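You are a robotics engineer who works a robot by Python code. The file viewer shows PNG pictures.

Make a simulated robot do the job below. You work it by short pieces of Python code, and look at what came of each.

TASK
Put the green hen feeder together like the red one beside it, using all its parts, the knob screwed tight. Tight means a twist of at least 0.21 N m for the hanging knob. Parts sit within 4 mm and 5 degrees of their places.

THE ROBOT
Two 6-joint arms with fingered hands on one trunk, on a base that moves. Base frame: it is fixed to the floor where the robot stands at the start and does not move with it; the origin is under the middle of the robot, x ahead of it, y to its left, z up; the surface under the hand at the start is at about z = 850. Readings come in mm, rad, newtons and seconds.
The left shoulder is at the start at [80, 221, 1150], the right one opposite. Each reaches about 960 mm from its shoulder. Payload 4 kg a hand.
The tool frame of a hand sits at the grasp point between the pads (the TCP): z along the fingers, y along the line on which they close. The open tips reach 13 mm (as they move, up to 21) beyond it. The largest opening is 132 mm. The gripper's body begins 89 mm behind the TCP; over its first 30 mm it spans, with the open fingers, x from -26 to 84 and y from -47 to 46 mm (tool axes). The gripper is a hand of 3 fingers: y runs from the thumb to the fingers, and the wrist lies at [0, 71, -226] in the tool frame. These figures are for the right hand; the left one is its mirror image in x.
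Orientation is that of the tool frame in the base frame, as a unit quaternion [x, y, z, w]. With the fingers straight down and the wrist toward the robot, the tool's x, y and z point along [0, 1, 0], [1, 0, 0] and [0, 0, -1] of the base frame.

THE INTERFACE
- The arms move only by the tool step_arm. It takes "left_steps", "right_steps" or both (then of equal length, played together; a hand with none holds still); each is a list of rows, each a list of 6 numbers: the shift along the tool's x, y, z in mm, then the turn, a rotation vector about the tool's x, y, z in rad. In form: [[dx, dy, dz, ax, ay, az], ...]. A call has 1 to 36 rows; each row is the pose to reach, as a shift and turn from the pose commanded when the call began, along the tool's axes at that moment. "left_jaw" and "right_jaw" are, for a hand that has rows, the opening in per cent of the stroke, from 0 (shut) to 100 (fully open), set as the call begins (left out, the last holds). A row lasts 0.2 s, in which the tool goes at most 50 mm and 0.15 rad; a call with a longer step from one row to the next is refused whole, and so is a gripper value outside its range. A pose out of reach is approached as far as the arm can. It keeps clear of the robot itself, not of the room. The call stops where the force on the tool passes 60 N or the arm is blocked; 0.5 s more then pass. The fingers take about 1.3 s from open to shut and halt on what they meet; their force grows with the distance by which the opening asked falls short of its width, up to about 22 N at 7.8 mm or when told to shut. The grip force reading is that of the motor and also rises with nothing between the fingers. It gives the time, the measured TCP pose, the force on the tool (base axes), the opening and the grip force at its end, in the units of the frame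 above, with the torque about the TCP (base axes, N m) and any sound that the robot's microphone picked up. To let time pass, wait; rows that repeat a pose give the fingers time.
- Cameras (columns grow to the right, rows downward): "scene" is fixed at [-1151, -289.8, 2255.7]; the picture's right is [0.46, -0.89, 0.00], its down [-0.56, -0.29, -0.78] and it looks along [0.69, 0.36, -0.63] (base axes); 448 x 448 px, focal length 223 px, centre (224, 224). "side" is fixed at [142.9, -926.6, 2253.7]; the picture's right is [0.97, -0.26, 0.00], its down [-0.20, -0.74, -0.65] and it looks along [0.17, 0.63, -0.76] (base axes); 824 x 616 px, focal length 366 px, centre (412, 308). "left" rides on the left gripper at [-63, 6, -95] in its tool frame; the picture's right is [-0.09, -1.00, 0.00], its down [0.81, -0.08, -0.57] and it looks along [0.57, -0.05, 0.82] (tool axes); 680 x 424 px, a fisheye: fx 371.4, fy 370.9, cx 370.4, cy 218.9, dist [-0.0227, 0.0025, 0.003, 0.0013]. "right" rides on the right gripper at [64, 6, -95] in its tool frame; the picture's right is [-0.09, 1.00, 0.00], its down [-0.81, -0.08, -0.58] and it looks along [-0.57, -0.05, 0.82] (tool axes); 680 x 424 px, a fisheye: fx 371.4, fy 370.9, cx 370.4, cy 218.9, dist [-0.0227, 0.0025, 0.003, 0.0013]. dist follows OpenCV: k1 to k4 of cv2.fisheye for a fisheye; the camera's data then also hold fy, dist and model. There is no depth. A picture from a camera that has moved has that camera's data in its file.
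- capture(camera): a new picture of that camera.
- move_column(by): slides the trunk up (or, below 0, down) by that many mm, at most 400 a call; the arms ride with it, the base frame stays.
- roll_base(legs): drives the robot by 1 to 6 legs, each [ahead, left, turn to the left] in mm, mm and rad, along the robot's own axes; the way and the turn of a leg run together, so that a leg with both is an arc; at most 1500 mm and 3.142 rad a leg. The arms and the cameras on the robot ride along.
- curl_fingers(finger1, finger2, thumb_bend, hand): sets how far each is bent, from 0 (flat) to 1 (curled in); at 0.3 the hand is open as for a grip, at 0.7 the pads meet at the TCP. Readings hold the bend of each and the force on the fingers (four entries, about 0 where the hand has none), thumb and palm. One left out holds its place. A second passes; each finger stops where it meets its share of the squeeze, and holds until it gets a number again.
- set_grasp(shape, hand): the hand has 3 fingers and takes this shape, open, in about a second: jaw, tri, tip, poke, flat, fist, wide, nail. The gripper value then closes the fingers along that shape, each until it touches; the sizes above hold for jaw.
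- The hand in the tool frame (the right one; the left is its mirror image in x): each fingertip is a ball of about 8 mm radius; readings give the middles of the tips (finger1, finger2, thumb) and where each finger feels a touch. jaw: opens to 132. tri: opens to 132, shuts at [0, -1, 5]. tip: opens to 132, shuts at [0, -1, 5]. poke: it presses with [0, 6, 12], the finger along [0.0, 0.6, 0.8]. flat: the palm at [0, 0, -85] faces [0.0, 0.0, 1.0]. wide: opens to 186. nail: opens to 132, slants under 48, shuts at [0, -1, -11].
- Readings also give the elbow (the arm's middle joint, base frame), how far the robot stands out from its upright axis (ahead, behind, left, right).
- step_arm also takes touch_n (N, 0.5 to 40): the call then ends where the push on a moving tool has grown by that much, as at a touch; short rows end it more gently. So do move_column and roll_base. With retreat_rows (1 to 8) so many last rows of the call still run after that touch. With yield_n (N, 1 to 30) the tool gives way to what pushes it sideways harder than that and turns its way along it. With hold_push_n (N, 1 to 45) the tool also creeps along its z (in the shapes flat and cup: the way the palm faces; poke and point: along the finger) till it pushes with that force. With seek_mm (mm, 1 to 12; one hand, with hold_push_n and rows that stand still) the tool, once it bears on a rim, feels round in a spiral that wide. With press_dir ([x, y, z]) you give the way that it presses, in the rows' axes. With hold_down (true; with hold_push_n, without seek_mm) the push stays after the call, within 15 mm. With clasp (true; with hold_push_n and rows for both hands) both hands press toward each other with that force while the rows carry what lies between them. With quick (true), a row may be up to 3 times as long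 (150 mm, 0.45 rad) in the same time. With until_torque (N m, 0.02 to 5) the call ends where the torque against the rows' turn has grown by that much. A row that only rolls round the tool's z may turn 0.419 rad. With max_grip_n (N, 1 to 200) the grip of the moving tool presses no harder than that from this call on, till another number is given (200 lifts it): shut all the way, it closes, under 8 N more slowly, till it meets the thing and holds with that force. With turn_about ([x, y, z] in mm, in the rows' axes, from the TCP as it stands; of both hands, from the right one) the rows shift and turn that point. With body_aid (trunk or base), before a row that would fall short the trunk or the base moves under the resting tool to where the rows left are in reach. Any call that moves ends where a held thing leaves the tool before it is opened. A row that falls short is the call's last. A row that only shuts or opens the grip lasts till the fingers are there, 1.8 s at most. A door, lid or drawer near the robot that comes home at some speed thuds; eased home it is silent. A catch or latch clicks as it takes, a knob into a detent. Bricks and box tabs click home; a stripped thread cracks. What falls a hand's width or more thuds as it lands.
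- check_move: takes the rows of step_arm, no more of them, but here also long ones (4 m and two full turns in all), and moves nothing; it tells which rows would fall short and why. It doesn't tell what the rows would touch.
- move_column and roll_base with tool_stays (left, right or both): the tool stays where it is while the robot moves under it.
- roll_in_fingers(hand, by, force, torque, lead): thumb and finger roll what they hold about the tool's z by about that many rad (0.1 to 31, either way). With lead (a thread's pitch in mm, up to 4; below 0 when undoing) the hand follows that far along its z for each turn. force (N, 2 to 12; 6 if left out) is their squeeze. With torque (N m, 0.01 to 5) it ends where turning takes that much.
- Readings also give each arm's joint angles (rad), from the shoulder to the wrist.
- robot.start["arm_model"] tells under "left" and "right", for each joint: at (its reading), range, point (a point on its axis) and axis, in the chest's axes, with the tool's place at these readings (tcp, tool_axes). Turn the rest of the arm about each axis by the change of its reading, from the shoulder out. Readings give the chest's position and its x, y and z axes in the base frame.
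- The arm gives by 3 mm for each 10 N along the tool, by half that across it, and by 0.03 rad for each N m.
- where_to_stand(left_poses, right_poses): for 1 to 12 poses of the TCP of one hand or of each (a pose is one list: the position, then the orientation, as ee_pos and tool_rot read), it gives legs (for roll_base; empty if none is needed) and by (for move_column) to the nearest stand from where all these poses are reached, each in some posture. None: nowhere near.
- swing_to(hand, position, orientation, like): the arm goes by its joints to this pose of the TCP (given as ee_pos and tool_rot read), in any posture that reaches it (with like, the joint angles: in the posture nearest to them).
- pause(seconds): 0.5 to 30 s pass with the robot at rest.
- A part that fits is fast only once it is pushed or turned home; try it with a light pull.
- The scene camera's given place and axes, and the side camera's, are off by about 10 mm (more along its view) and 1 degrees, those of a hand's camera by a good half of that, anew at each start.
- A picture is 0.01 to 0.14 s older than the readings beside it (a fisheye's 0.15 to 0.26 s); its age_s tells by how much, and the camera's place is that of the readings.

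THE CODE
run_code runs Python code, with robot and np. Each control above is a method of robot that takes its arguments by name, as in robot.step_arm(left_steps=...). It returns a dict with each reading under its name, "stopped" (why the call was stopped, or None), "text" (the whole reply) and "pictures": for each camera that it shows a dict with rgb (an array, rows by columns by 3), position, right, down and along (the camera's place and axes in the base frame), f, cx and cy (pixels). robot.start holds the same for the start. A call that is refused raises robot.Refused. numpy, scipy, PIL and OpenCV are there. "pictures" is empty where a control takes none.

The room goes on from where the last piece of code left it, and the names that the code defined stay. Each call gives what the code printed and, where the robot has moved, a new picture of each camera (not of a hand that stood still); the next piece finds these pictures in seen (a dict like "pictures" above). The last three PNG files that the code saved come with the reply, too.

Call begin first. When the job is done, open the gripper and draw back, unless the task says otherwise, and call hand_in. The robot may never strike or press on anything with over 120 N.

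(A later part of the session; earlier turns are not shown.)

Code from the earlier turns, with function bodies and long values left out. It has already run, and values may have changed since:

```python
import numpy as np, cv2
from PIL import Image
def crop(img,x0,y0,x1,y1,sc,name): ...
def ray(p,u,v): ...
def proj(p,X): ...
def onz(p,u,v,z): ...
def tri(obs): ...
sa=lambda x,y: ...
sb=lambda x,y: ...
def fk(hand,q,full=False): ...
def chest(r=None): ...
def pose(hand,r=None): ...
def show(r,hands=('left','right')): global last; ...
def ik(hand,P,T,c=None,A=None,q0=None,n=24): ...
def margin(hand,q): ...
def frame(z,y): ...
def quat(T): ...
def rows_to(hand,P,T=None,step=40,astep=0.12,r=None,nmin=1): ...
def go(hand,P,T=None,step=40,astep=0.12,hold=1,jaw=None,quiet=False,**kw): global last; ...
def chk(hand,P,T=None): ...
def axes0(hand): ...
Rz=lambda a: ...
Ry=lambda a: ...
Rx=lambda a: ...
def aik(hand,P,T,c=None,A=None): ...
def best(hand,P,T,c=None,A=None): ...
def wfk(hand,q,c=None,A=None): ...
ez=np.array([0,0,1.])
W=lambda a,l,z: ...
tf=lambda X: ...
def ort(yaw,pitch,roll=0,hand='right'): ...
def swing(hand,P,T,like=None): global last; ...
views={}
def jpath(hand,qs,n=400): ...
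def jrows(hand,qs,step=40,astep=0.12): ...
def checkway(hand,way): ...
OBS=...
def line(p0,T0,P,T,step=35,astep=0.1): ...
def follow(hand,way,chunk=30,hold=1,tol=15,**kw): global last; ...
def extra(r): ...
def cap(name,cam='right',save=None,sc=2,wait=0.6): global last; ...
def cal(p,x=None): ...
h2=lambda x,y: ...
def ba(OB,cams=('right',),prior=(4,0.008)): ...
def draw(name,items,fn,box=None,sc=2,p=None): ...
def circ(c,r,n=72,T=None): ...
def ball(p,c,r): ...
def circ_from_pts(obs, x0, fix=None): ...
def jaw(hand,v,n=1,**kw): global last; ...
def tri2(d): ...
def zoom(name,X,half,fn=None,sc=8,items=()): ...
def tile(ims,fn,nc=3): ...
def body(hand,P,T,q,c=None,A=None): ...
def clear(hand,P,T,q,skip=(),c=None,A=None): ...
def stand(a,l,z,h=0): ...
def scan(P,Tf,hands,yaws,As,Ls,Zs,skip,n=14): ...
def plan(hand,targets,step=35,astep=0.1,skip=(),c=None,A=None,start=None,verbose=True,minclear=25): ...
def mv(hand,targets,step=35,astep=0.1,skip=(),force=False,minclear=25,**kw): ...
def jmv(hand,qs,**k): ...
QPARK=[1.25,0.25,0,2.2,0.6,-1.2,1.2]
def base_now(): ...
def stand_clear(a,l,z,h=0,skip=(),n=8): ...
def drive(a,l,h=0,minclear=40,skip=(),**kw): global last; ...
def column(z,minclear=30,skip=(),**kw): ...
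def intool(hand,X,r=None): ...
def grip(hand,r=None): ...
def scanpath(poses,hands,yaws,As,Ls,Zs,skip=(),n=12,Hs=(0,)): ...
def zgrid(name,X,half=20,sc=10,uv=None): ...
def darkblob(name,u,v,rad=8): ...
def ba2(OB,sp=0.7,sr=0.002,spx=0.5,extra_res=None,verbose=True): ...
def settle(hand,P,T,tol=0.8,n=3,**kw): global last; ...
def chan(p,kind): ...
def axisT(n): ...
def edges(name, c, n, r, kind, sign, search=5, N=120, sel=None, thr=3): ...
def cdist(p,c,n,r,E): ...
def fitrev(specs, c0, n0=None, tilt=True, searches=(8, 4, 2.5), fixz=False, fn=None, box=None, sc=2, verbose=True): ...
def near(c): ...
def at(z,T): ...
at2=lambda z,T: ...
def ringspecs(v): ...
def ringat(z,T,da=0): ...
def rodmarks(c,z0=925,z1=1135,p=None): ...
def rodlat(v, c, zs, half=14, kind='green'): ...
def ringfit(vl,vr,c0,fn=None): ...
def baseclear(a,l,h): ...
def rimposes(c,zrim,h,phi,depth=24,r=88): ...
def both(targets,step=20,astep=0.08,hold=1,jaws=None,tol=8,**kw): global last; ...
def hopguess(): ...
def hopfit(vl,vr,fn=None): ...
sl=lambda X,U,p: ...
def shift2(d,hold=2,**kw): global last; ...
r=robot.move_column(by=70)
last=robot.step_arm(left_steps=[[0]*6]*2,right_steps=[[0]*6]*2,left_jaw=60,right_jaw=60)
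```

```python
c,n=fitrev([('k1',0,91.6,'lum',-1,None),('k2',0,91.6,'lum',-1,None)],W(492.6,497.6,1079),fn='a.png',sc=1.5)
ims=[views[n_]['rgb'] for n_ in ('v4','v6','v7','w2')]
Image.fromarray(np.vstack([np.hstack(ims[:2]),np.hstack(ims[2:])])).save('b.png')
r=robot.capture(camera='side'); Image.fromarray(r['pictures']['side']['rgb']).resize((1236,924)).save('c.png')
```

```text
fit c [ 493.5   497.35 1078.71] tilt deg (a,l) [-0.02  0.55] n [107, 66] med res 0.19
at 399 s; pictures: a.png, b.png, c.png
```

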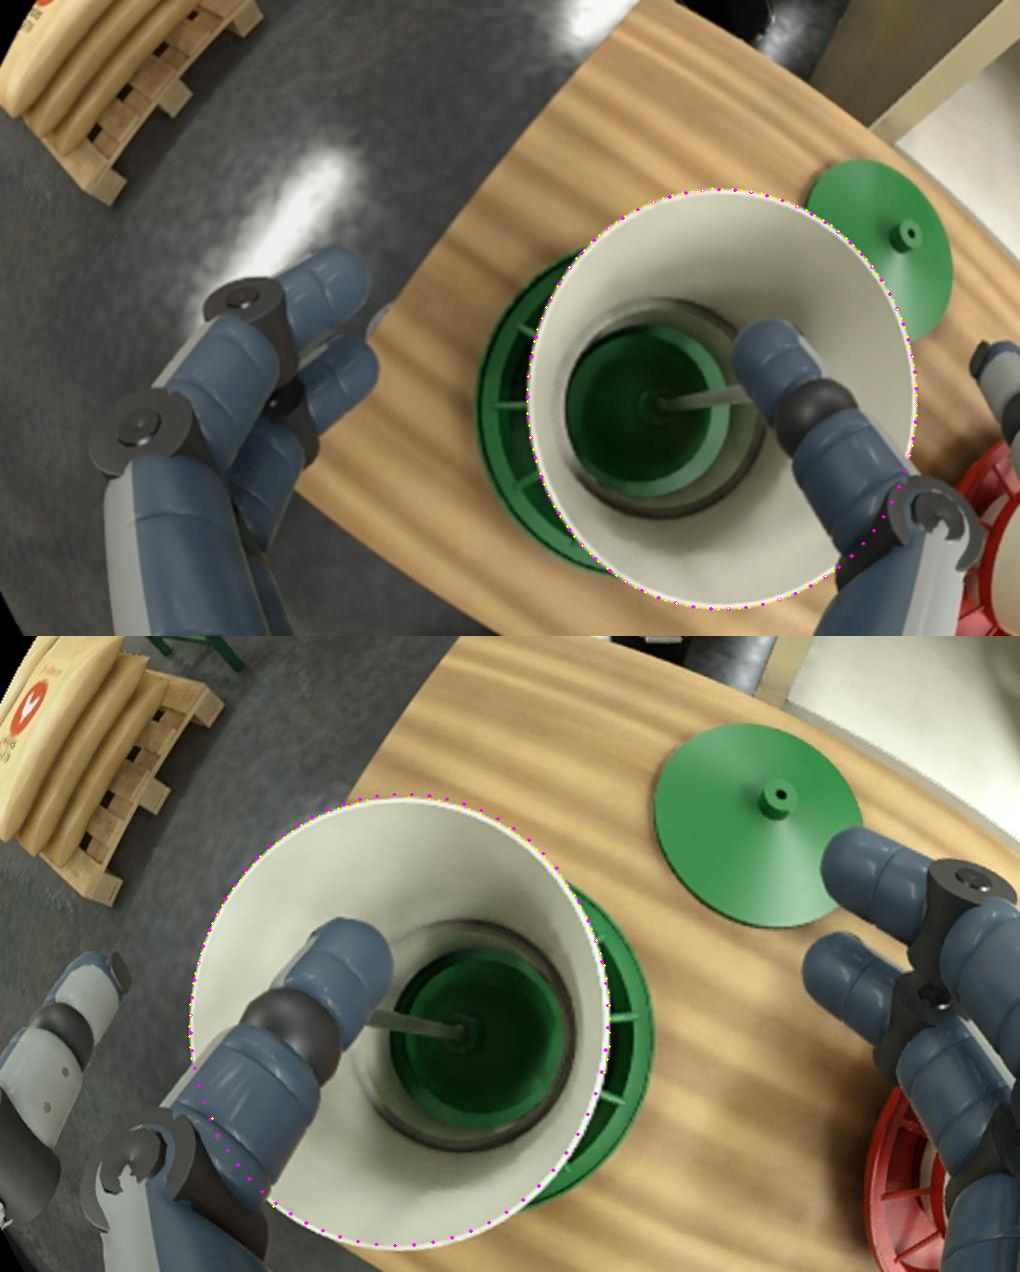

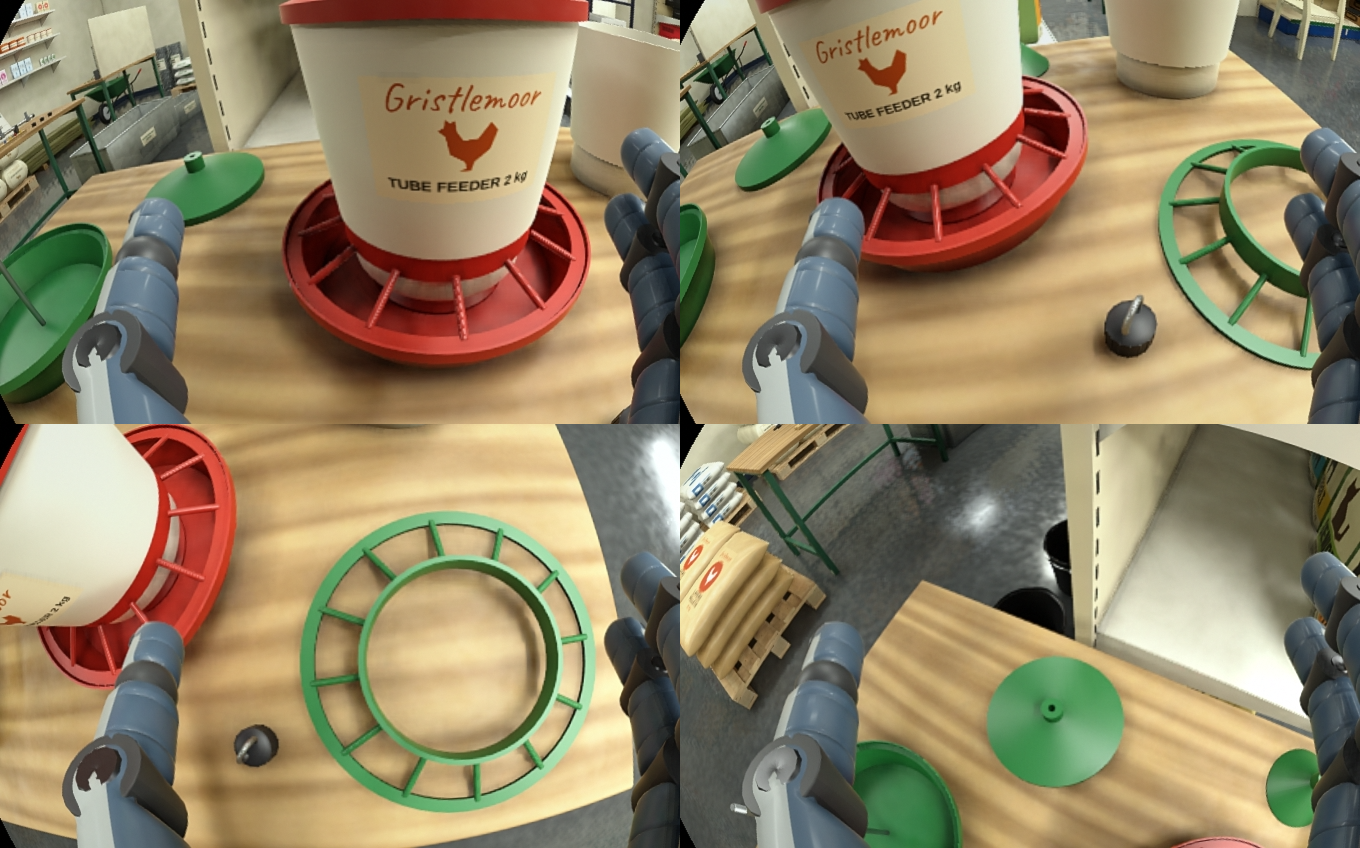

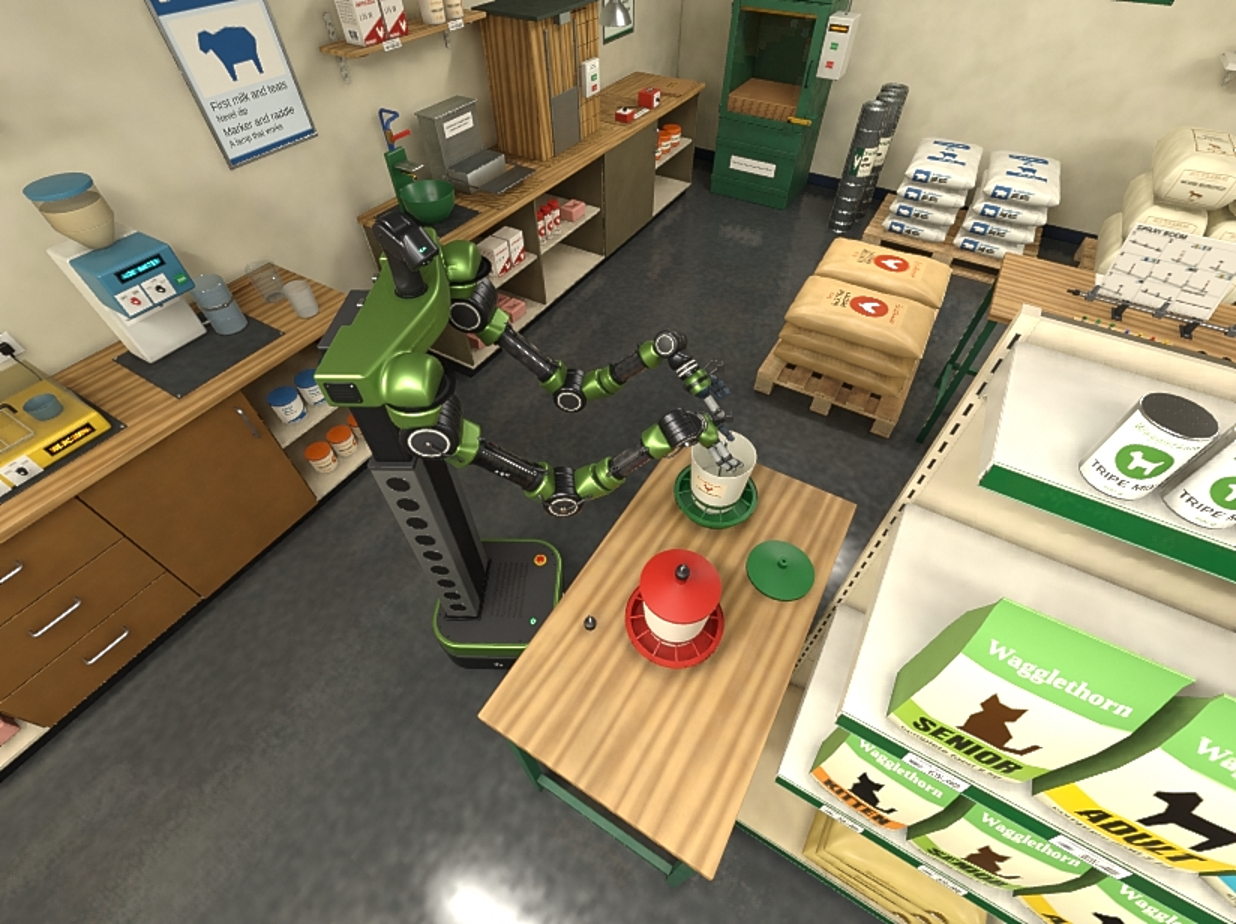

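```python
import time
am=robot.start['arm_model']['right']
print(am)
ROD=np.array([492.8,497.5])
t0=time.time()
def poses_place(yaw,hand):
    T=ort(yaw,90,0,hand); return [(W(*ROD,1215),T),(W(*ROD,1115),T)]
scanpath(poses_place,['right','left'],range(-180,180,30),[-200,-100,0,80],[100,300,500,700],[1580],skip=('rod','green','pan','collar'),n=24)
print(time.time()-t0)
```

```text
{'at': [-0.03176, 1.35019, 0.0, 2.26456, -0.02217, 1.97257, 0.01571], 'range': [[-1.8675, 1.8675], [-1.15192, 2.16421], [0.0, 0.0], [0.03491, 2.56563], [-2.86234, 2.86234], [-2.00713, 2.00713], [-3.00197, 3.00197]], 'point': [[75.9, -221.5, 103.9], [76.3, -221.4, 0.3], [186.1, -217.9, -24.0], [450.4, -209.5, -43.6], [434.0, -210.1, 71.1], [327.4, -213.6, 277.8], [282.7, -213.5, 223.9]], 'axis': [[0.0033, 0.0005, -1.0], [0.0318, -0.9995, -0.0004], [0.0, 0.0, 0.0], [0.0318, -0.9995, -0.0004], [-0.4583, -0.015, 0.8887], [0.0121, -0.9999, -0.0106], [-0.6387, 0.0004, -0.7695]], 'slides': [False, False, False, False, False, False, False], 'tcp': [257.9, -213.4, 51.8], 'tool_axes': [[0.0, 1.0, 0.0006], [1.0, 0.0, 0.0054], [0.0054, 0.0006, -1.0]]}
0.55 left yaw 90 stand -100 700 1580 0 (331, 'cam', 'table') [-0.76  0.76  0.    1.23 -0.46 -1.45 -2.46] [-0.76  0.7   0.    1.04 -0.49 -1.23 -2.34]
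0.54 right yaw -90 stand -100 300 1580 0 (276, 'cam', 'red') [-0.75  0.75  0.    1.24 -0.46 -1.46 -2.46] [-0.75  0.69  0.    1.06 -0.49 -1.24 -2.35]
0.52 left yaw 30 stand -200 500 1580 0 (318, 'palm', 'red') [-0.27  0.73  0.    1.29  0.47 -1.48  2.45] [-0.27  0.66  0.    1.11  0.49 -1.27  2.34]
0.52 right yaw -30 stand -200 500 1580 0 (295, 'cam', 'red') [-0.26  0.72  0.    1.29  0.47 -1.49  2.45] [-0.26  0.66  0.    1.12  0.5  -1.27  2.34]
0.48 left yaw 0 stand -100 700 1580 0 (317, 'palm', 'red') [-0.6   0.79  0.    1.17  0.56 -1.52  2.27] [-0.6   0.74  0.    0.97  0.58 -1.31  2.13]
0.48 right yaw 0 stand -100 300 1580 0 (280, 'fore', 'red') [-0.59  0.79  0.    1.18  0.57 -1.53  2.27] [-0.59  0.73  0.    0.99  0.58 -1.32  2.13]
0.47 left yaw 150 stand -200 100 1580 0 (318, 'fore', 'red') [ 0.2   0.7   0.    1.34 -0.51 -1.54 -2.41] [ 0.2   0.62  0.    1.17 -0.52 -1.33 -2.29]
0.46 left yaw 120 stand -200 500 1580 0 (329, 'palm', 'red') [-0.43  0.75  0.    1.24 -0.56 -1.55 -2.3 ] [-0.43  0.69  0.    1.06 -0.57 -1.34 -2.17]
0.46 right yaw -120 stand -200 500 1580 0 (292, 'cam', 'red') [-0.43  0.75  0.    1.25 -0.55 -1.55 -2.31] [-0.43  0.69  0.    1.07 -0.57 -1.34 -2.17]
0.46 left yaw 60 stand -200 100 1580 0 (324, 'palm', 'red') [ 0.37  0.7   0.    1.33  0.52 -1.55  2.37] [ 0.37  0.63  0.    1.16  0.54 -1.34  2.25]
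0.45 right yaw -60 stand 80 100 1580 0 (258, 'upper', 'red') [-1.13  0.86  0.    1.04 -0.39 -1.31 -2.55] [-1.13  0.82  0.    0.82 -0.43 -1.07 -2.44]
0.3 right yaw -150 stand -200 700 1580 0 (318, 'palm', 'red') [-0.14  0.68  0.    1.37 -0.65 -1.71 -2.17] [-0.14  0.61  0.    1.21 -0.64 -1.52 -2.02]
0.26 left yaw -30 stand -100 700 1580 0 (300, 'cam', 'red') [-0.58  0.91  0.    0.93  0.71 -1.75  1.79] [-0.58  0.9   0.    0.67  0.7  -1.53  1.61]
0.25 right yaw 30 stand -100 300 1580 0 (288, 'fore', 'red') [-0.58  0.9   0.    0.95  0.72 -1.76  1.8 ] [-0.58  0.89  0.    0.7   0.7  -1.55  1.62]
0.25 left yaw -180 stand -200 100 1580 0 (304, 'fore', 'red') [ 0.17  0.79  0.    1.16 -0.7  -1.76 -1.95] [ 0.17  0.74  0.    0.97 -0.69 -1.57 -1.79]
0.2507319450378418
at 399 s; pictures: none, as the robot has not moved
```

```python
LID=np.array([759.5,366.0])
def poses_pick(yaw,hand):
    T=ort(yaw,90,0,hand); return [(W(*LID,1020),T),(W(*LID,895),T)]
scanpath(poses_pick,['right','left'],range(-120,150,30),[-100,-50,0,50,100],[100,200,300,400,500,600],[1300,1400,1500,1580],skip=('lid','lidhub'),n=24)
```

```text
0.64 left yaw 120 stand 100 300 1500 0 (25, 'fore', 'green') [-0.35  0.5   0.    1.33 -0.53 -1.37 -2.29] [-0.35  0.52  0.    0.95 -0.6  -1.05 -2.07]
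0.6 right yaw -30 stand 100 400 1500 0 (63, 'fore', 'red') [-0.23  0.52  0.    1.3   0.51 -1.33  2.33] [-0.23  0.54  0.    0.9   0.59 -1.01  2.11]
0.6 right yaw -120 stand 100 500 1500 0 (25, 'fore', 'green') [-0.23  0.45  0.    1.42 -0.47 -1.34 -2.41] [-0.23  0.45  0.    1.06 -0.54 -1.03 -2.22]
0.53 left yaw 30 stand 100 200 1500 0 (14, 'fore', 'green') [ 0.01  0.48  0.    1.37  0.6  -1.48  2.14] [ 0.01  0.49  0.    0.99  0.66 -1.18  1.92]
0.52 left yaw 60 stand 100 100 1500 0 (17, 'fore', 'green') [ 0.15  0.43  0.    1.45  0.43 -1.32  2.48] [ 0.15  0.42  0.    1.1   0.5  -1.    2.3 ]
0.49 right yaw -60 stand 50 600 1500 0 (50, 'fore', 'green') [ 0.08  0.56  0.    1.24  0.4  -1.22  2.51] [ 0.08  0.59  0.    0.82  0.5  -0.87  2.31]
0.42 right yaw -90 stand 100 200 1300 0 (16, 'upper', 'red') [-0.65  0.94  0.    1.14 -0.4  -1.49 -2.59] [-0.65  0.82  0.    0.99 -0.42 -1.25 -2.48]
0.38 left yaw 0 stand 100 300 1500 0 (15, 'fore', 'rod') [-0.14  0.61  0.    1.16  0.69 -1.63  1.8 ] [-0.14  0.67  0.    0.68  0.72 -1.31  1.54]
0.37 right yaw 0 stand 100 300 1400 0 (7, 'fore', 'red') [-0.36  0.77  0.    1.16  0.65 -1.63  2.07] [-0.36  0.73  0.    0.87  0.67 -1.37  1.87]
0.21 left yaw 90 stand 100 300 1580 0 (48, 'fore', 'green') [-0.29  0.43  0.    1.22 -0.23 -0.98 -2.79] [-0.29  0.56  0.    0.62 -0.37 -0.54 -2.59]
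at 399 s; pictures: none, as the robot has not moved
```

```python
res=[]
for yaw in (-45,-30,-15):
  ps=poses_pick(yaw,'right')+[(W(*LID,1200),ort(yaw,90))]
  for a in (20,50,80,100):
    for l in range(200,460,25):
      for h in (-15,0,15):
        bc=baseclear(a,l,h)
        if bc<35: continue
        for z in (1450,1500,1540,1580):
            c,A=stand(a,l,z,h); o=[best('right',P,T,c,A) for P,T in ps]
            if any(q is None for q,m in o): continue
            m=min(min(m,q[3]-0.2) for q,m in o)
            if m<0.25: continue
            cl=min((clear('right',P,T,q,('lid','lidhub'),c,A) for (P,T),(q,_) in zip(ps,o)),key=lambda k:k[0])
            res.append((cl,round(m,2),yaw,a,l,z,h,round(bc),o[1][0]))
res.sort(key=lambda x:-x[0][0])
for x in res[:25]: print(x)
```

```text
((99, 'fore', 'red'), 0.35, -45, 50, 400, 1580, 15, 47, array([ 0.06,  0.59,  0.  ,  0.58,  0.63, -0.65,  2.15]))
((98, 'fore', 'red'), np.float64(0.3), -45, 50, 375, 1580, 15, 61, array([ 0.01,  0.63,  0.  ,  0.5 ,  0.63, -0.6 ,  2.18]))
((97, 'fore', 'red'), 0.38, -45, 20, 425, 1540, 15, 62, array([ 0.11,  0.62,  0.  ,  0.65,  0.59, -0.76,  2.18]))
((97, 'cam', 'shelf'), np.float64(0.29), -30, 20, 425, 1540, 15, 62, array([ 0.13,  0.71,  0.  ,  0.49,  0.74, -0.87,  1.83]))
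((97, 'cam', 'shelf'), np.float64(0.33), -30, 20, 450, 1540, 15, 55, array([ 0.18,  0.69,  0.  ,  0.53,  0.73, -0.91,  1.81]))
((95, 'fore', 'green'), 0.41, -45, 20, 450, 1540, 15, 55, array([ 0.15,  0.6 ,  0.  ,  0.68,  0.6 , -0.8 ,  2.14]))
((93, 'fore', 'red'), 0.35, -45, 20, 400, 1540, 15, 72, array([ 0.07,  0.64,  0.  ,  0.6 ,  0.58, -0.72,  2.22]))
((91, 'fore', 'red'), 0.32, -45, 20, 375, 1540, 15, 85, array([ 0.02,  0.68,  0.  ,  0.54,  0.57, -0.67,  2.24]))
((89, 'fore', 'red'), np.float64(0.25), -15, 80, 350, 1580, 15, 59, array([ 0.  ,  0.66,  0.  ,  0.45,  0.8 , -0.89,  1.64]))
((89, 'fore', 'red'), 0.3, -15, 80, 375, 1580, 15, 39, array([ 0.04,  0.61,  0.  ,  0.54,  0.78, -0.95,  1.64]))
((87, 'fore', 'red'), 0.28, -45, 80, 375, 1540, 0, 47, array([-0.29,  0.7 ,  0.  ,  0.51,  0.55, -0.64,  2.29]))
((86, 'fore', 'green'), 0.34, -45, 20, 425, 1500, 15, 62, array([ 0.11,  0.55,  0.  ,  0.88,  0.51, -0.91,  2.3 ]))
((86, 'fore', 'red'), 0.27, -30, 20, 450, 1500, 15, 55, array([ 0.18,  0.6 ,  0.  ,  0.81,  0.65, -1.06,  1.95]))
((85, 'fore', 'red'), 0.31, -45, 50, 400, 1500, 0, 39, array([-0.23,  0.73,  0.  ,  0.57,  0.52, -0.75,  2.3 ]))
((85, 'fore', 'red'), 0.29, -45, 80, 375, 1580, 15, 39, array([-0.  ,  0.47,  0.  ,  0.79,  0.53, -0.69,  2.31]))
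((84, 'fore', 'red'), np.float64(0.28), -45, 50, 375, 1500, 0, 60, array([-0.27,  0.78,  0.  ,  0.48,  0.52, -0.69,  2.32]))
((84, 'fore', 'red'), 0.32, -45, 50, 400, 1540, 15, 47, array([ 0.06,  0.5 ,  0.  ,  0.86,  0.51, -0.81,  2.31]))
((83, 'fore', 'red'), 0.34, -45, 20, 425, 1450, 0, 41, array([-0.18,  0.78,  0.  ,  0.63,  0.5 , -0.87,  2.32]))
((83, 'fore', 'red'), 0.4, -30, 80, 375, 1580, 15, 39, array([ 0.02,  0.52,  0.  ,  0.7 ,  0.69, -0.82,  1.95]))
((82, 'fore', 'red'), 0.26, -45, 80, 350, 1580, 15, 59, array([-0.05,  0.5 ,  0.  ,  0.73,  0.51, -0.65,  2.35]))
((81, 'fore', 'red'), 0.32, -45, 20, 400, 1500, 15, 72, array([ 0.07,  0.57,  0.  ,  0.85,  0.49, -0.88,  2.34]))
((81, 'fore', 'red'), 0.29, -30, 20, 425, 1500, 15, 62, array([ 0.13,  0.61,  0.  ,  0.79,  0.64, -1.03,  1.99]))
((81, 'fore', 'red'), 0.34, -30, 50, 400, 1540, 15, 47, array([ 0.08,  0.55,  0.  ,  0.77,  0.66, -0.93,  1.98]))
((81, 'fore', 'red'), np.float64(0.35), -30, 80, 325, 1580, 15, 79, array([-0.06,  0.6 ,  0.  ,  0.55,  0.7 , -0.72,  1.98]))
((81, 'fore', 'red'), 0.43, -30, 80, 350, 1580, 15, 59, array([-0.02,  0.55,  0.  ,  0.64,  0.69, -0.77,  1.97]))
at 399 s; pictures: none, as the robot has not moved
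```

```python
column(1580,skip=('rod',),minclear=20)
c,A=stand(25,420,1540,15); qpick,m=best('right',W(*LID,1200),ort(-40,90),c,A); print(qpick,m)
jmv('left',[np.array(QPARK)],minclear=60)
print(last['right_joint angles'])
for a,l,h in [(-150,400,30),(-150,400,15),(25,420,15)]: print(a,l,h,baseclear(a,l,h))
```

```text
{'left': ((160, 'palm', 'green'), array([ 441.,  568., 1346.])), 'right': ((162, 'palm', 'green'), array([ 528.,  416., 1347.]))}
t 402.0 stopped None base [-49.3, 201.5, -0.275] chest z 1580.5
  left [721.7, 83.3, 1340.9] [0.123, 0.915, -0.05, 0.38] F [-0.2, 0.2, 0.7] T [0.01, -0.04, -0.02] w 78.4 g 0.0 q [-0.106, 0.634, 0.0, 1.67, 0.618, -1.475, 1.599]
  right [673.9, -87.7, 1340.9] [0.915, -0.122, 0.382, 0.05] F [0.2, -0.4, 0.3] T [0.01, -0.01, 0.01] w 78.6 g 0.1 q [-0.126, 0.642, 0.0, 1.658, 0.616, -1.468, 1.602]
[]
[ 0.11  0.65  0.    1.5   0.44 -1.59  2.56] 0.41681009037018035
jmv n 25 clear (277, 'palm', 'rod') min tcp z 1344 end [-300.25  936.91 1419.39]
t 408.9 stopped None base [-49.3, 201.5, -0.275] chest z 1579.7
  left [459.4, 870.8, 1420.4] [-0.36, 0.672, 0.38, 0.524] F [-0.9, 0.4, -0.6] T [0.03, -0.01, -0.02] w 78.5 g 0.1 q [1.246, 0.25, 0.0, 2.208, 0.597, -1.203, 1.203]
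[-0.126, 0.644, 0.0, 1.653, 0.618, -1.466, 1.599]
-150 400 30 254.0415587219196
-150 400 15 231.9655835902318
25 420 15 59.366427666261785
at 409 s; pictures: scene, right, left, side
```

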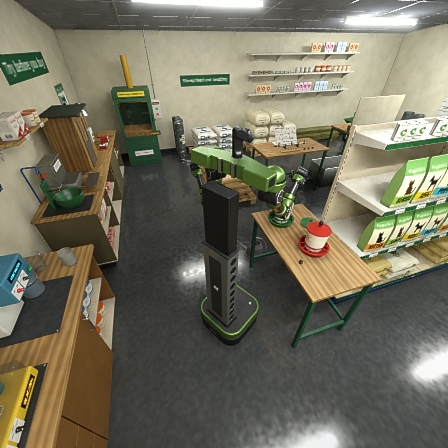

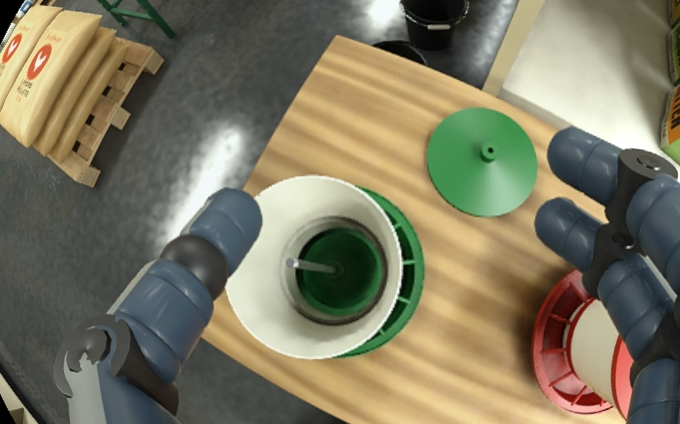

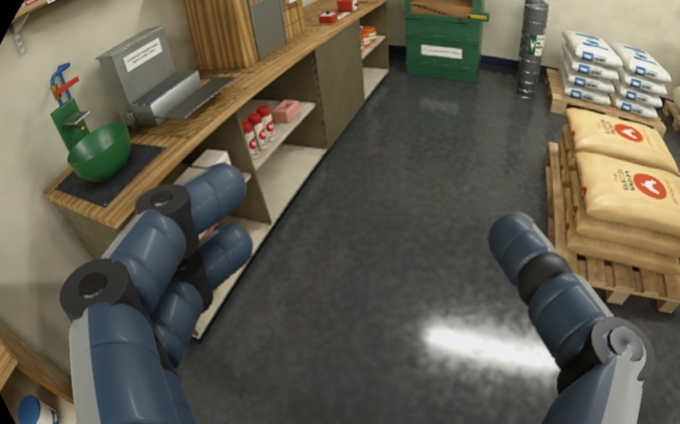

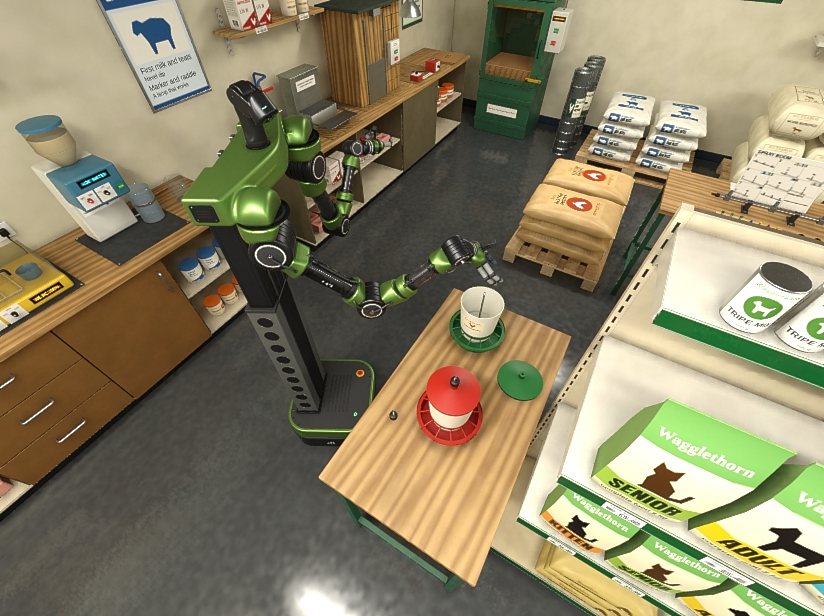

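```python
jmv('right',[qpick],minclear=60)
print(tf(pose('right')[0]))
drive(-150,420,15,minclear=50)
drive(25,420,15,minclear=50)
print(tf(pose('right')[0]))
```

```text
jmv n 12 clear (182, 'cam', 'redknob') min tcp z 1239 end [ 548.16  243.18 1238.99]
t 411.8 stopped None base [-49.3, 201.5, -0.275] chest z 1580.6
  right [557.7, -220.7, 1238.7] [0.817, -0.577, 0.0, -0.002] F [0.1, 0.2, -0.3] T [-0.02, 0.02, -0.02] w 78.8 g 0.1 q [0.115, 0.651, 0.0, 1.517, 0.447, -1.599, 2.56]
[ 548.34  243.02 1238.7 ]
{'left': ((490, 'upper', 'table'), array([ -58., 1253., 1423.])), 'right': ((182, 'cam', 'redknob'), array([ 584.,  364., 1243.]))}
t 415.5 stopped None base [191.8, 399.5, -0.534] chest z 1579.8
  left [854.8, 916.2, 1419.6] [-0.27, 0.713, 0.31, 0.568] F [0.0, 0.1, -0.1] T [0.0, 0.0, -0.01] w 78.5 g 0.0 q [1.246, 0.25, 0.0, 2.208, 0.595, -1.203, 1.203]
  right [671.6, -163.2, 1240.2] [0.736, -0.677, 0.001, -0.002] F [0.3, -0.2, 0.4] T [0.02, 0.0, 0.01] w 78.8 g 0.1 q [0.115, 0.649, 0.0, 1.518, 0.447, -1.6, 2.56]
(array([-150.46,  416.83]), 0.26) []
{'left': ((380, 'upper', 'table'), array([ 117., 1253., 1423.])), 'right': ((106, 'cam', 'shelf'), array([ 758.,  364., 1242.]))}
t 418.0 stopped None base [314.7, 279.2, -0.535] chest z 1580.5
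  left [980.0, 795.3, 1420.5] [-0.27, 0.713, 0.31, 0.568] F [-0.6, 0.4, -0.1] T [0.02, 0.02, -0.02] w 78.5 g 0.1 q [1.248, 0.25, 0.0, 2.21, 0.597, -1.203, 1.203]
  right [795.3, -284.2, 1240.1] [0.736, -0.677, 0.001, -0.002] F [0.0, -0.7, -1.0] T [-0.02, 0.03, -0.03] w 78.8 g 0.0 q [0.115, 0.648, 0.0, 1.522, 0.447, -1.602, 2.56]
(array([ 21.49, 420.15]), 0.259) []
[ 760.18  367.95 1240.1 ]
at 418 s; pictures: scene, right, left, side
```

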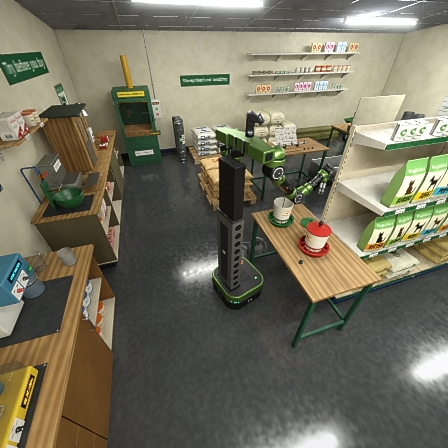

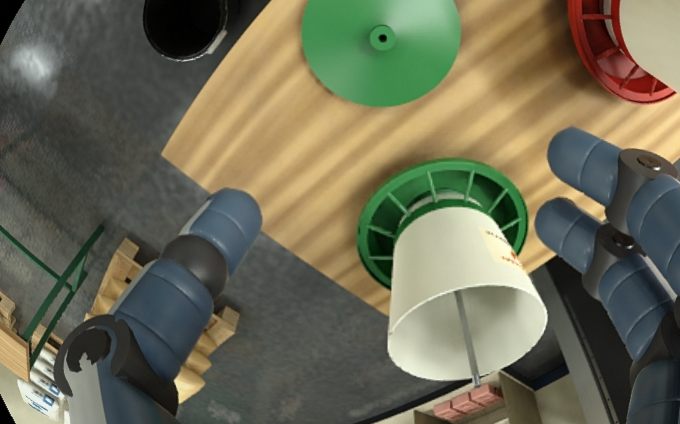

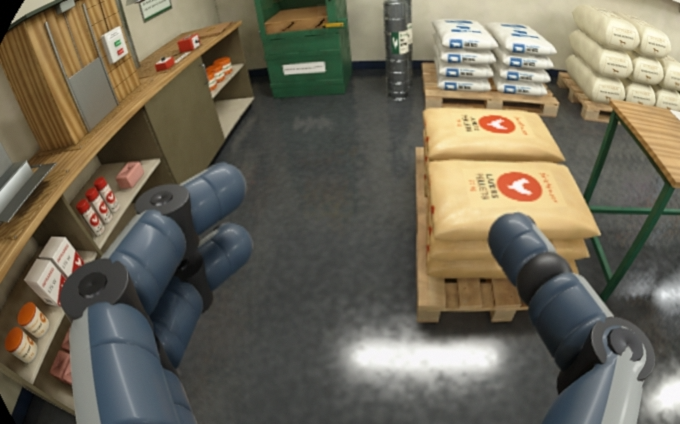

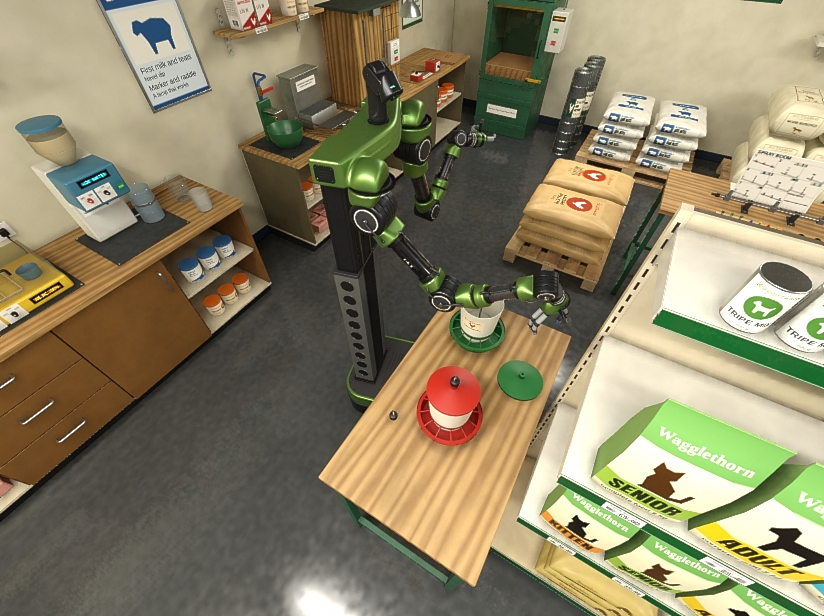

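```python
column(1540,minclear=50)
TL=ort(-40,90)
jaw('right',42)
mv('right',[(W(*LID,1030),TL)],skip=('lid','lidhub'))
cap('m1')
mv('right',[(W(*LID,945),TL)],skip=('lid','lidhub'))
cap('m2')
for n_ in('m1','m2'):
    draw(n_,[(circ(W(*LID,903.3),14,36),(255,0,255)),(circ(W(*LID,903.3),4.5,12),(255,0,255)),(circ(W(*LID,860),96,90),(255,255,0))],n_+'.png')
```

```text
{'left': ((348, 'upper', 'table'), array([ 115., 1253., 1384.])), 'right': ((110, 'cam', 'shelf'), array([ 754.,  362., 1203.]))}
t 419.2 stopped None base [314.6, 279.3, -0.535] chest z 1540.9
  left [979.1, 795.9, 1380.3] [-0.27, 0.713, 0.31, 0.568] F [-0.2, 0.4, 0.2] T [0.02, -0.02, 0.01] w 78.5 g 0.1 q [1.248, 0.25, 0.0, 2.208, 0.597, -1.203, 1.203]
  right [795.6, -284.2, 1199.6] [0.736, -0.677, 0.001, -0.002] F [-0.1, -0.5, 0.3] T [0.01, 0.04, -0.01] w 78.8 g 0.0 q [0.115, 0.649, 0.0, 1.522, 0.447, -1.6, 2.56]
[]
right jaw 42 w 55.3 g 0.0 tips [[12.6, 34.4, 4.3], [-12.8, 35.6, 5.4], [-0.2, -35.9, 3.6]] ff [0.1, 0.1, 0.0, 0.0, 0.1, 0.0] bend [0.54, 0.54, 0.53] F [0.4, -0.6, 0.1] ["right joints allow a turn about the tool's z of: [0.349, -0.873]"]
plan right n 5 ok True margin 0.48 jump 0.08 clear (102, 'cam', 'shelf') q [ 0.11  0.52  0.    1.22  0.47 -1.21  2.37]
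t 422.3 stopped None base [314.6, 279.3, -0.535] chest z 1540.9
  right [791.7, -285.5, 1030.3] [0.736, -0.677, 0.0, -0.002] F [0.1, -0.6, 0.6] T [0.02, 0.02, -0.03] w 55.6 g 0.2 q [0.12, 0.51, 0.0, 1.246, 0.478, -1.232, 2.372]
plan right n 3 ok True margin 0.68 jump 0.11 clear (104, 'cam', 'shelf') q [ 0.11  0.54  0.    0.94  0.54 -0.98  2.23]
t 424.2 stopped None base [314.6, 279.3, -0.535] chest z 1540.9
  right [793.8, -286.0, 944.0] [0.733, -0.68, -0.003, 0.002] F [0.3, 0.6, 0.3] T [0.0, 0.01, 0.0] w 55.6 g 0.1 q [0.113, 0.534, 0.0, 0.958, 0.522, -1.002, 2.248]
at 425 s; pictures: scene, right, left, side, m1.png, m2.png
```

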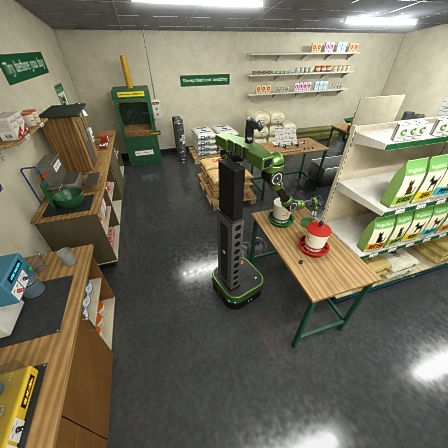

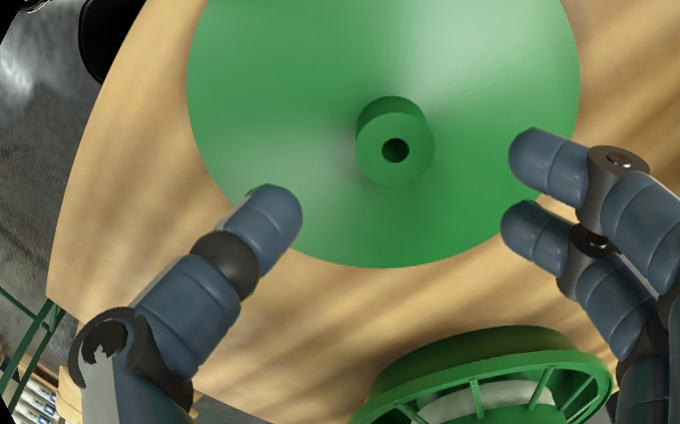

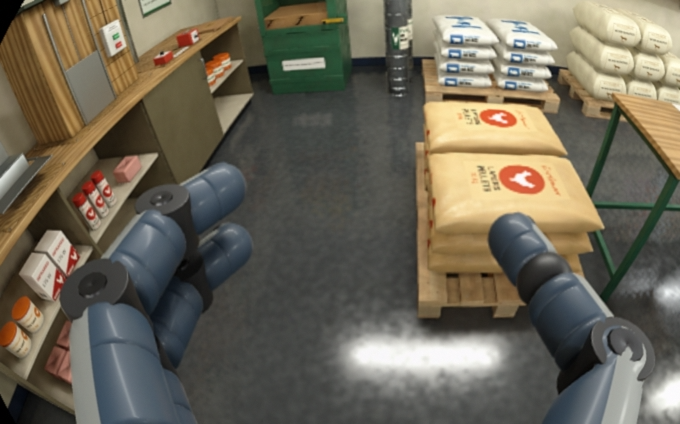

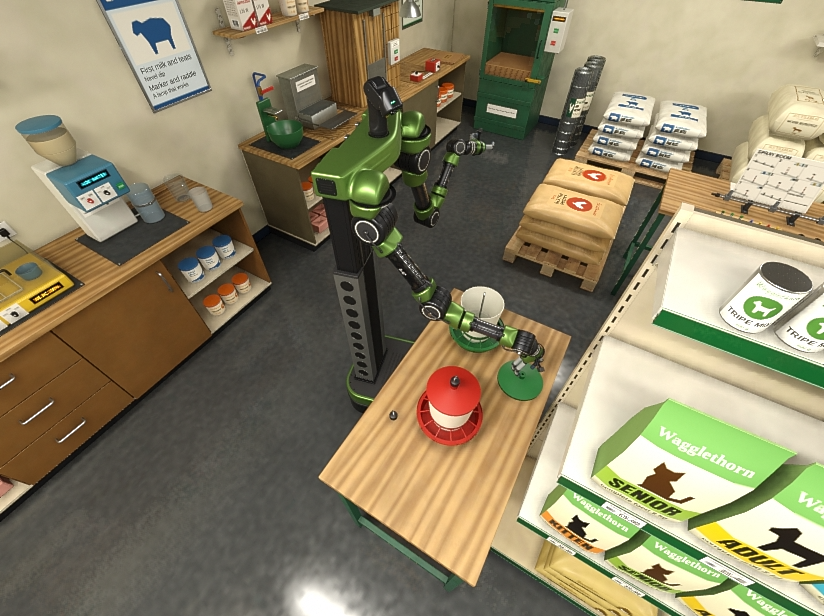

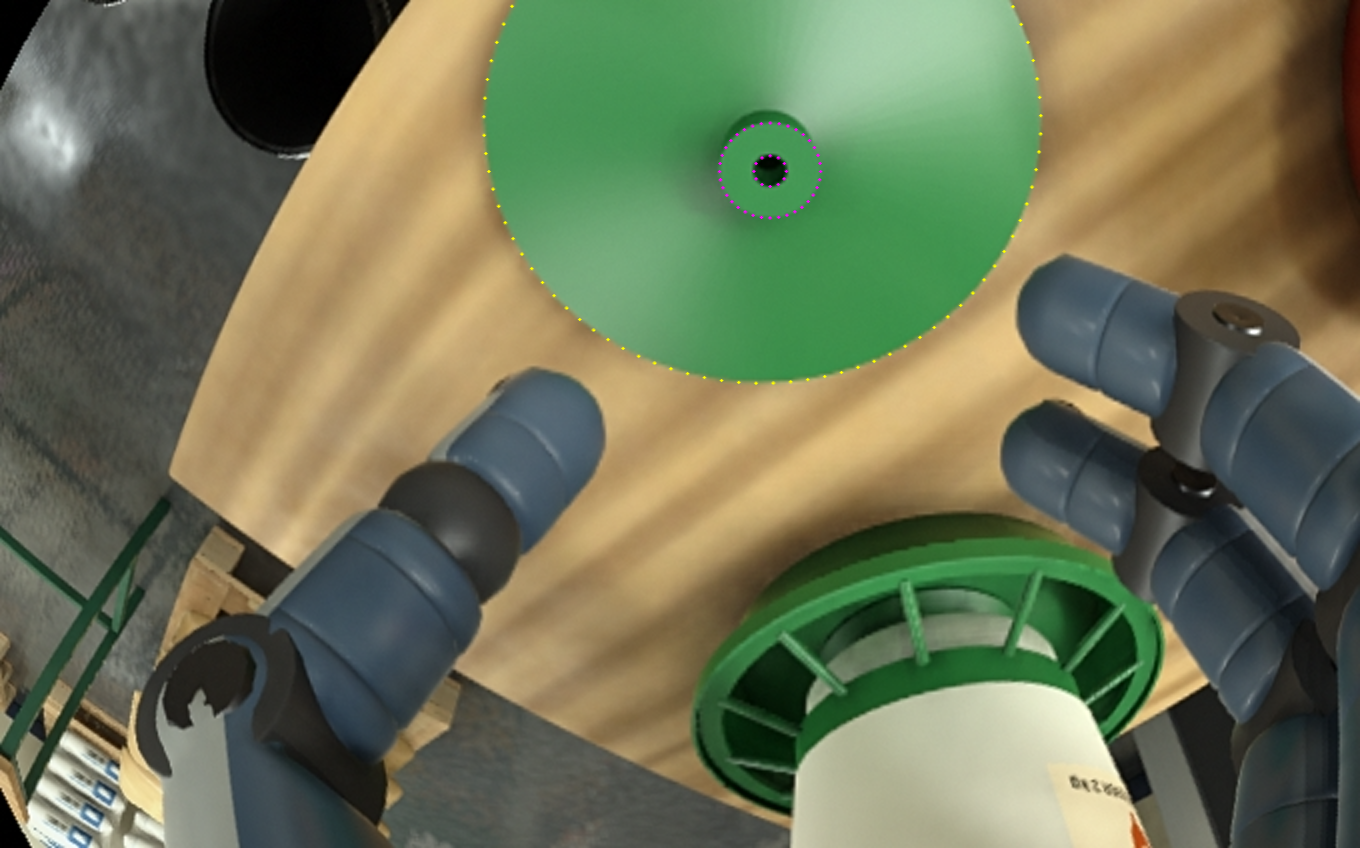

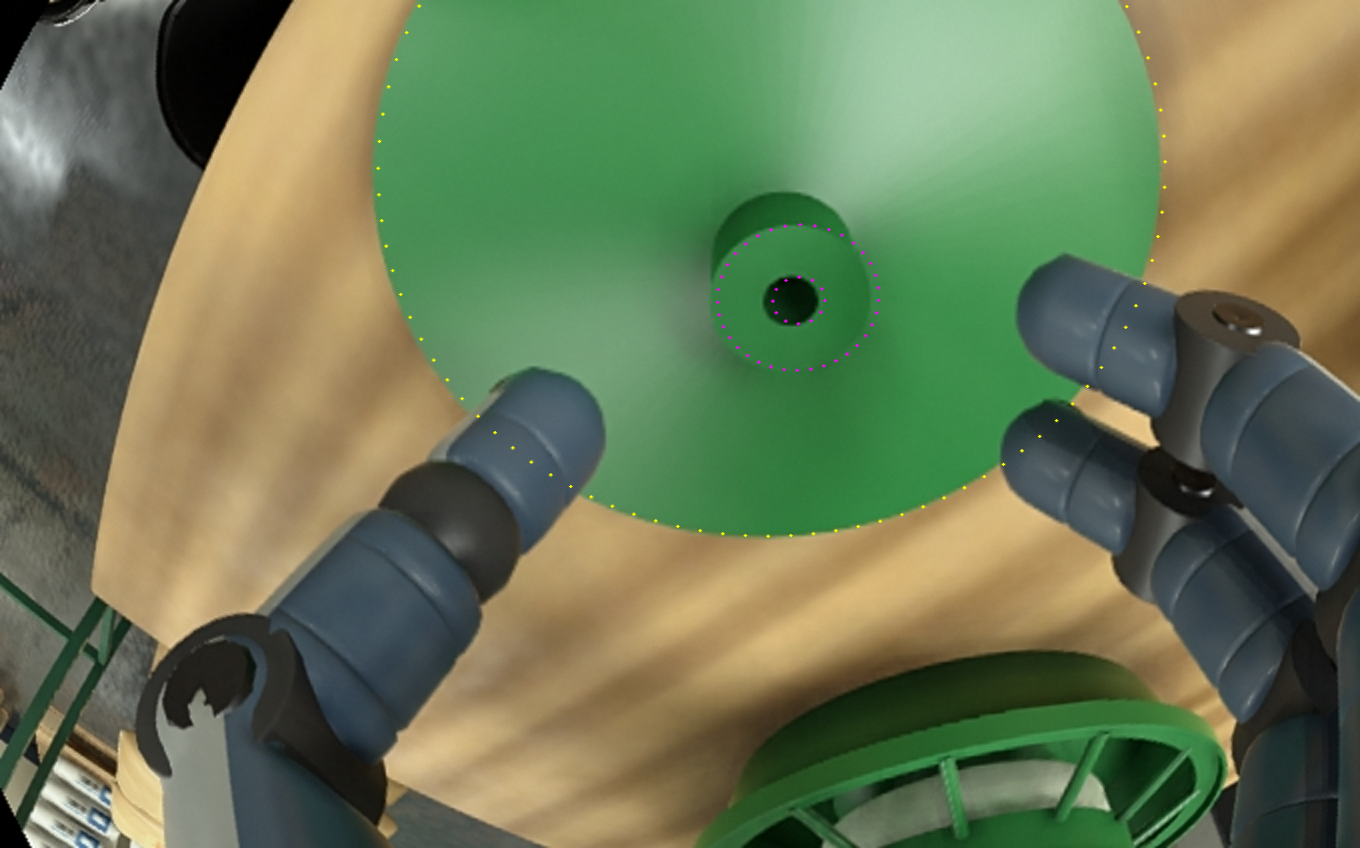

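```python
p=cal(views['m2'])
hc=onz(p,*h2(791,300),903.3); print('hub',tf(hc),'in tool',intool('right',hc))
for z in (880,883,886,889): 
    U=proj(p,circ(W(*tf(hc)[:2],z),14,72)); print(z,(U[:,1].min()+.5)*2-.5)
```

```text
hub [760.45 366.86 903.3 ] in tool [-0.81 -1.16 40.59]
880 185.03226068557603
883 189.35320873904934
886 193.8532526279197
889 198.54336445963568
at 425 s; pictures: none, as the robot has not moved
```

```python
Pg=hc-TL@np.array([0,1.0,0]); Pg[2]=899.5
mv('right',[(Pg+ez*20,TL),(Pg,TL)],step=10,skip=('lid','lidhub'),minclear=10,touch_n=4)
settle('right',Pg,TL)
cap('m3',save='m3.png')
p=cal(views['m3']); u,v=proj(p,np.array([hc]))[0]; u,v=darkblob('m3',u,v,24); hc2=onz(p,u,v,903.3); print(u,v,tf(hc2),intool('right',hc2)); grip('right')
```

```text
plan right n 5 ok True margin 0.64 jump 0.08 clear (96, 'fore', 'red') q [ 0.11  0.61  0.    0.68  0.62 -0.82  2.1 ]
t 427.1 stopped None base [314.6, 279.3, -0.535] chest z 1540.9
  right [796.6, -283.9, 900.0] [0.733, -0.681, 0.001, 0.001] F [-0.3, 0.6, 0.2] T [-0.01, 0.01, 0.01] w 55.6 g 0.1 q [0.11, 0.586, 0.0, 0.731, 0.597, -0.843, 2.129]
settle err [-0.2   0.05 -0.8 ] [-0.01  0.16  0.29]
416.8526764128374 223.407775072844 [758.76 366.96 903.3 ] [-1.15  1.93 -4.5 ]
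right w 55.6 g 0.0 tips [[12.6, 34.4, 4.3], [-12.3, 35.9, 5.6], [-0.2, -35.9, 3.6]] ff [0.0, 0.1, 0.0, 0.1, 0.1, 0.1] touch None F [-0.07, -0.24, -0.01] T [0.02, 0.01, 0.04]
at 429 s; pictures: scene, right, side, m3.png
```

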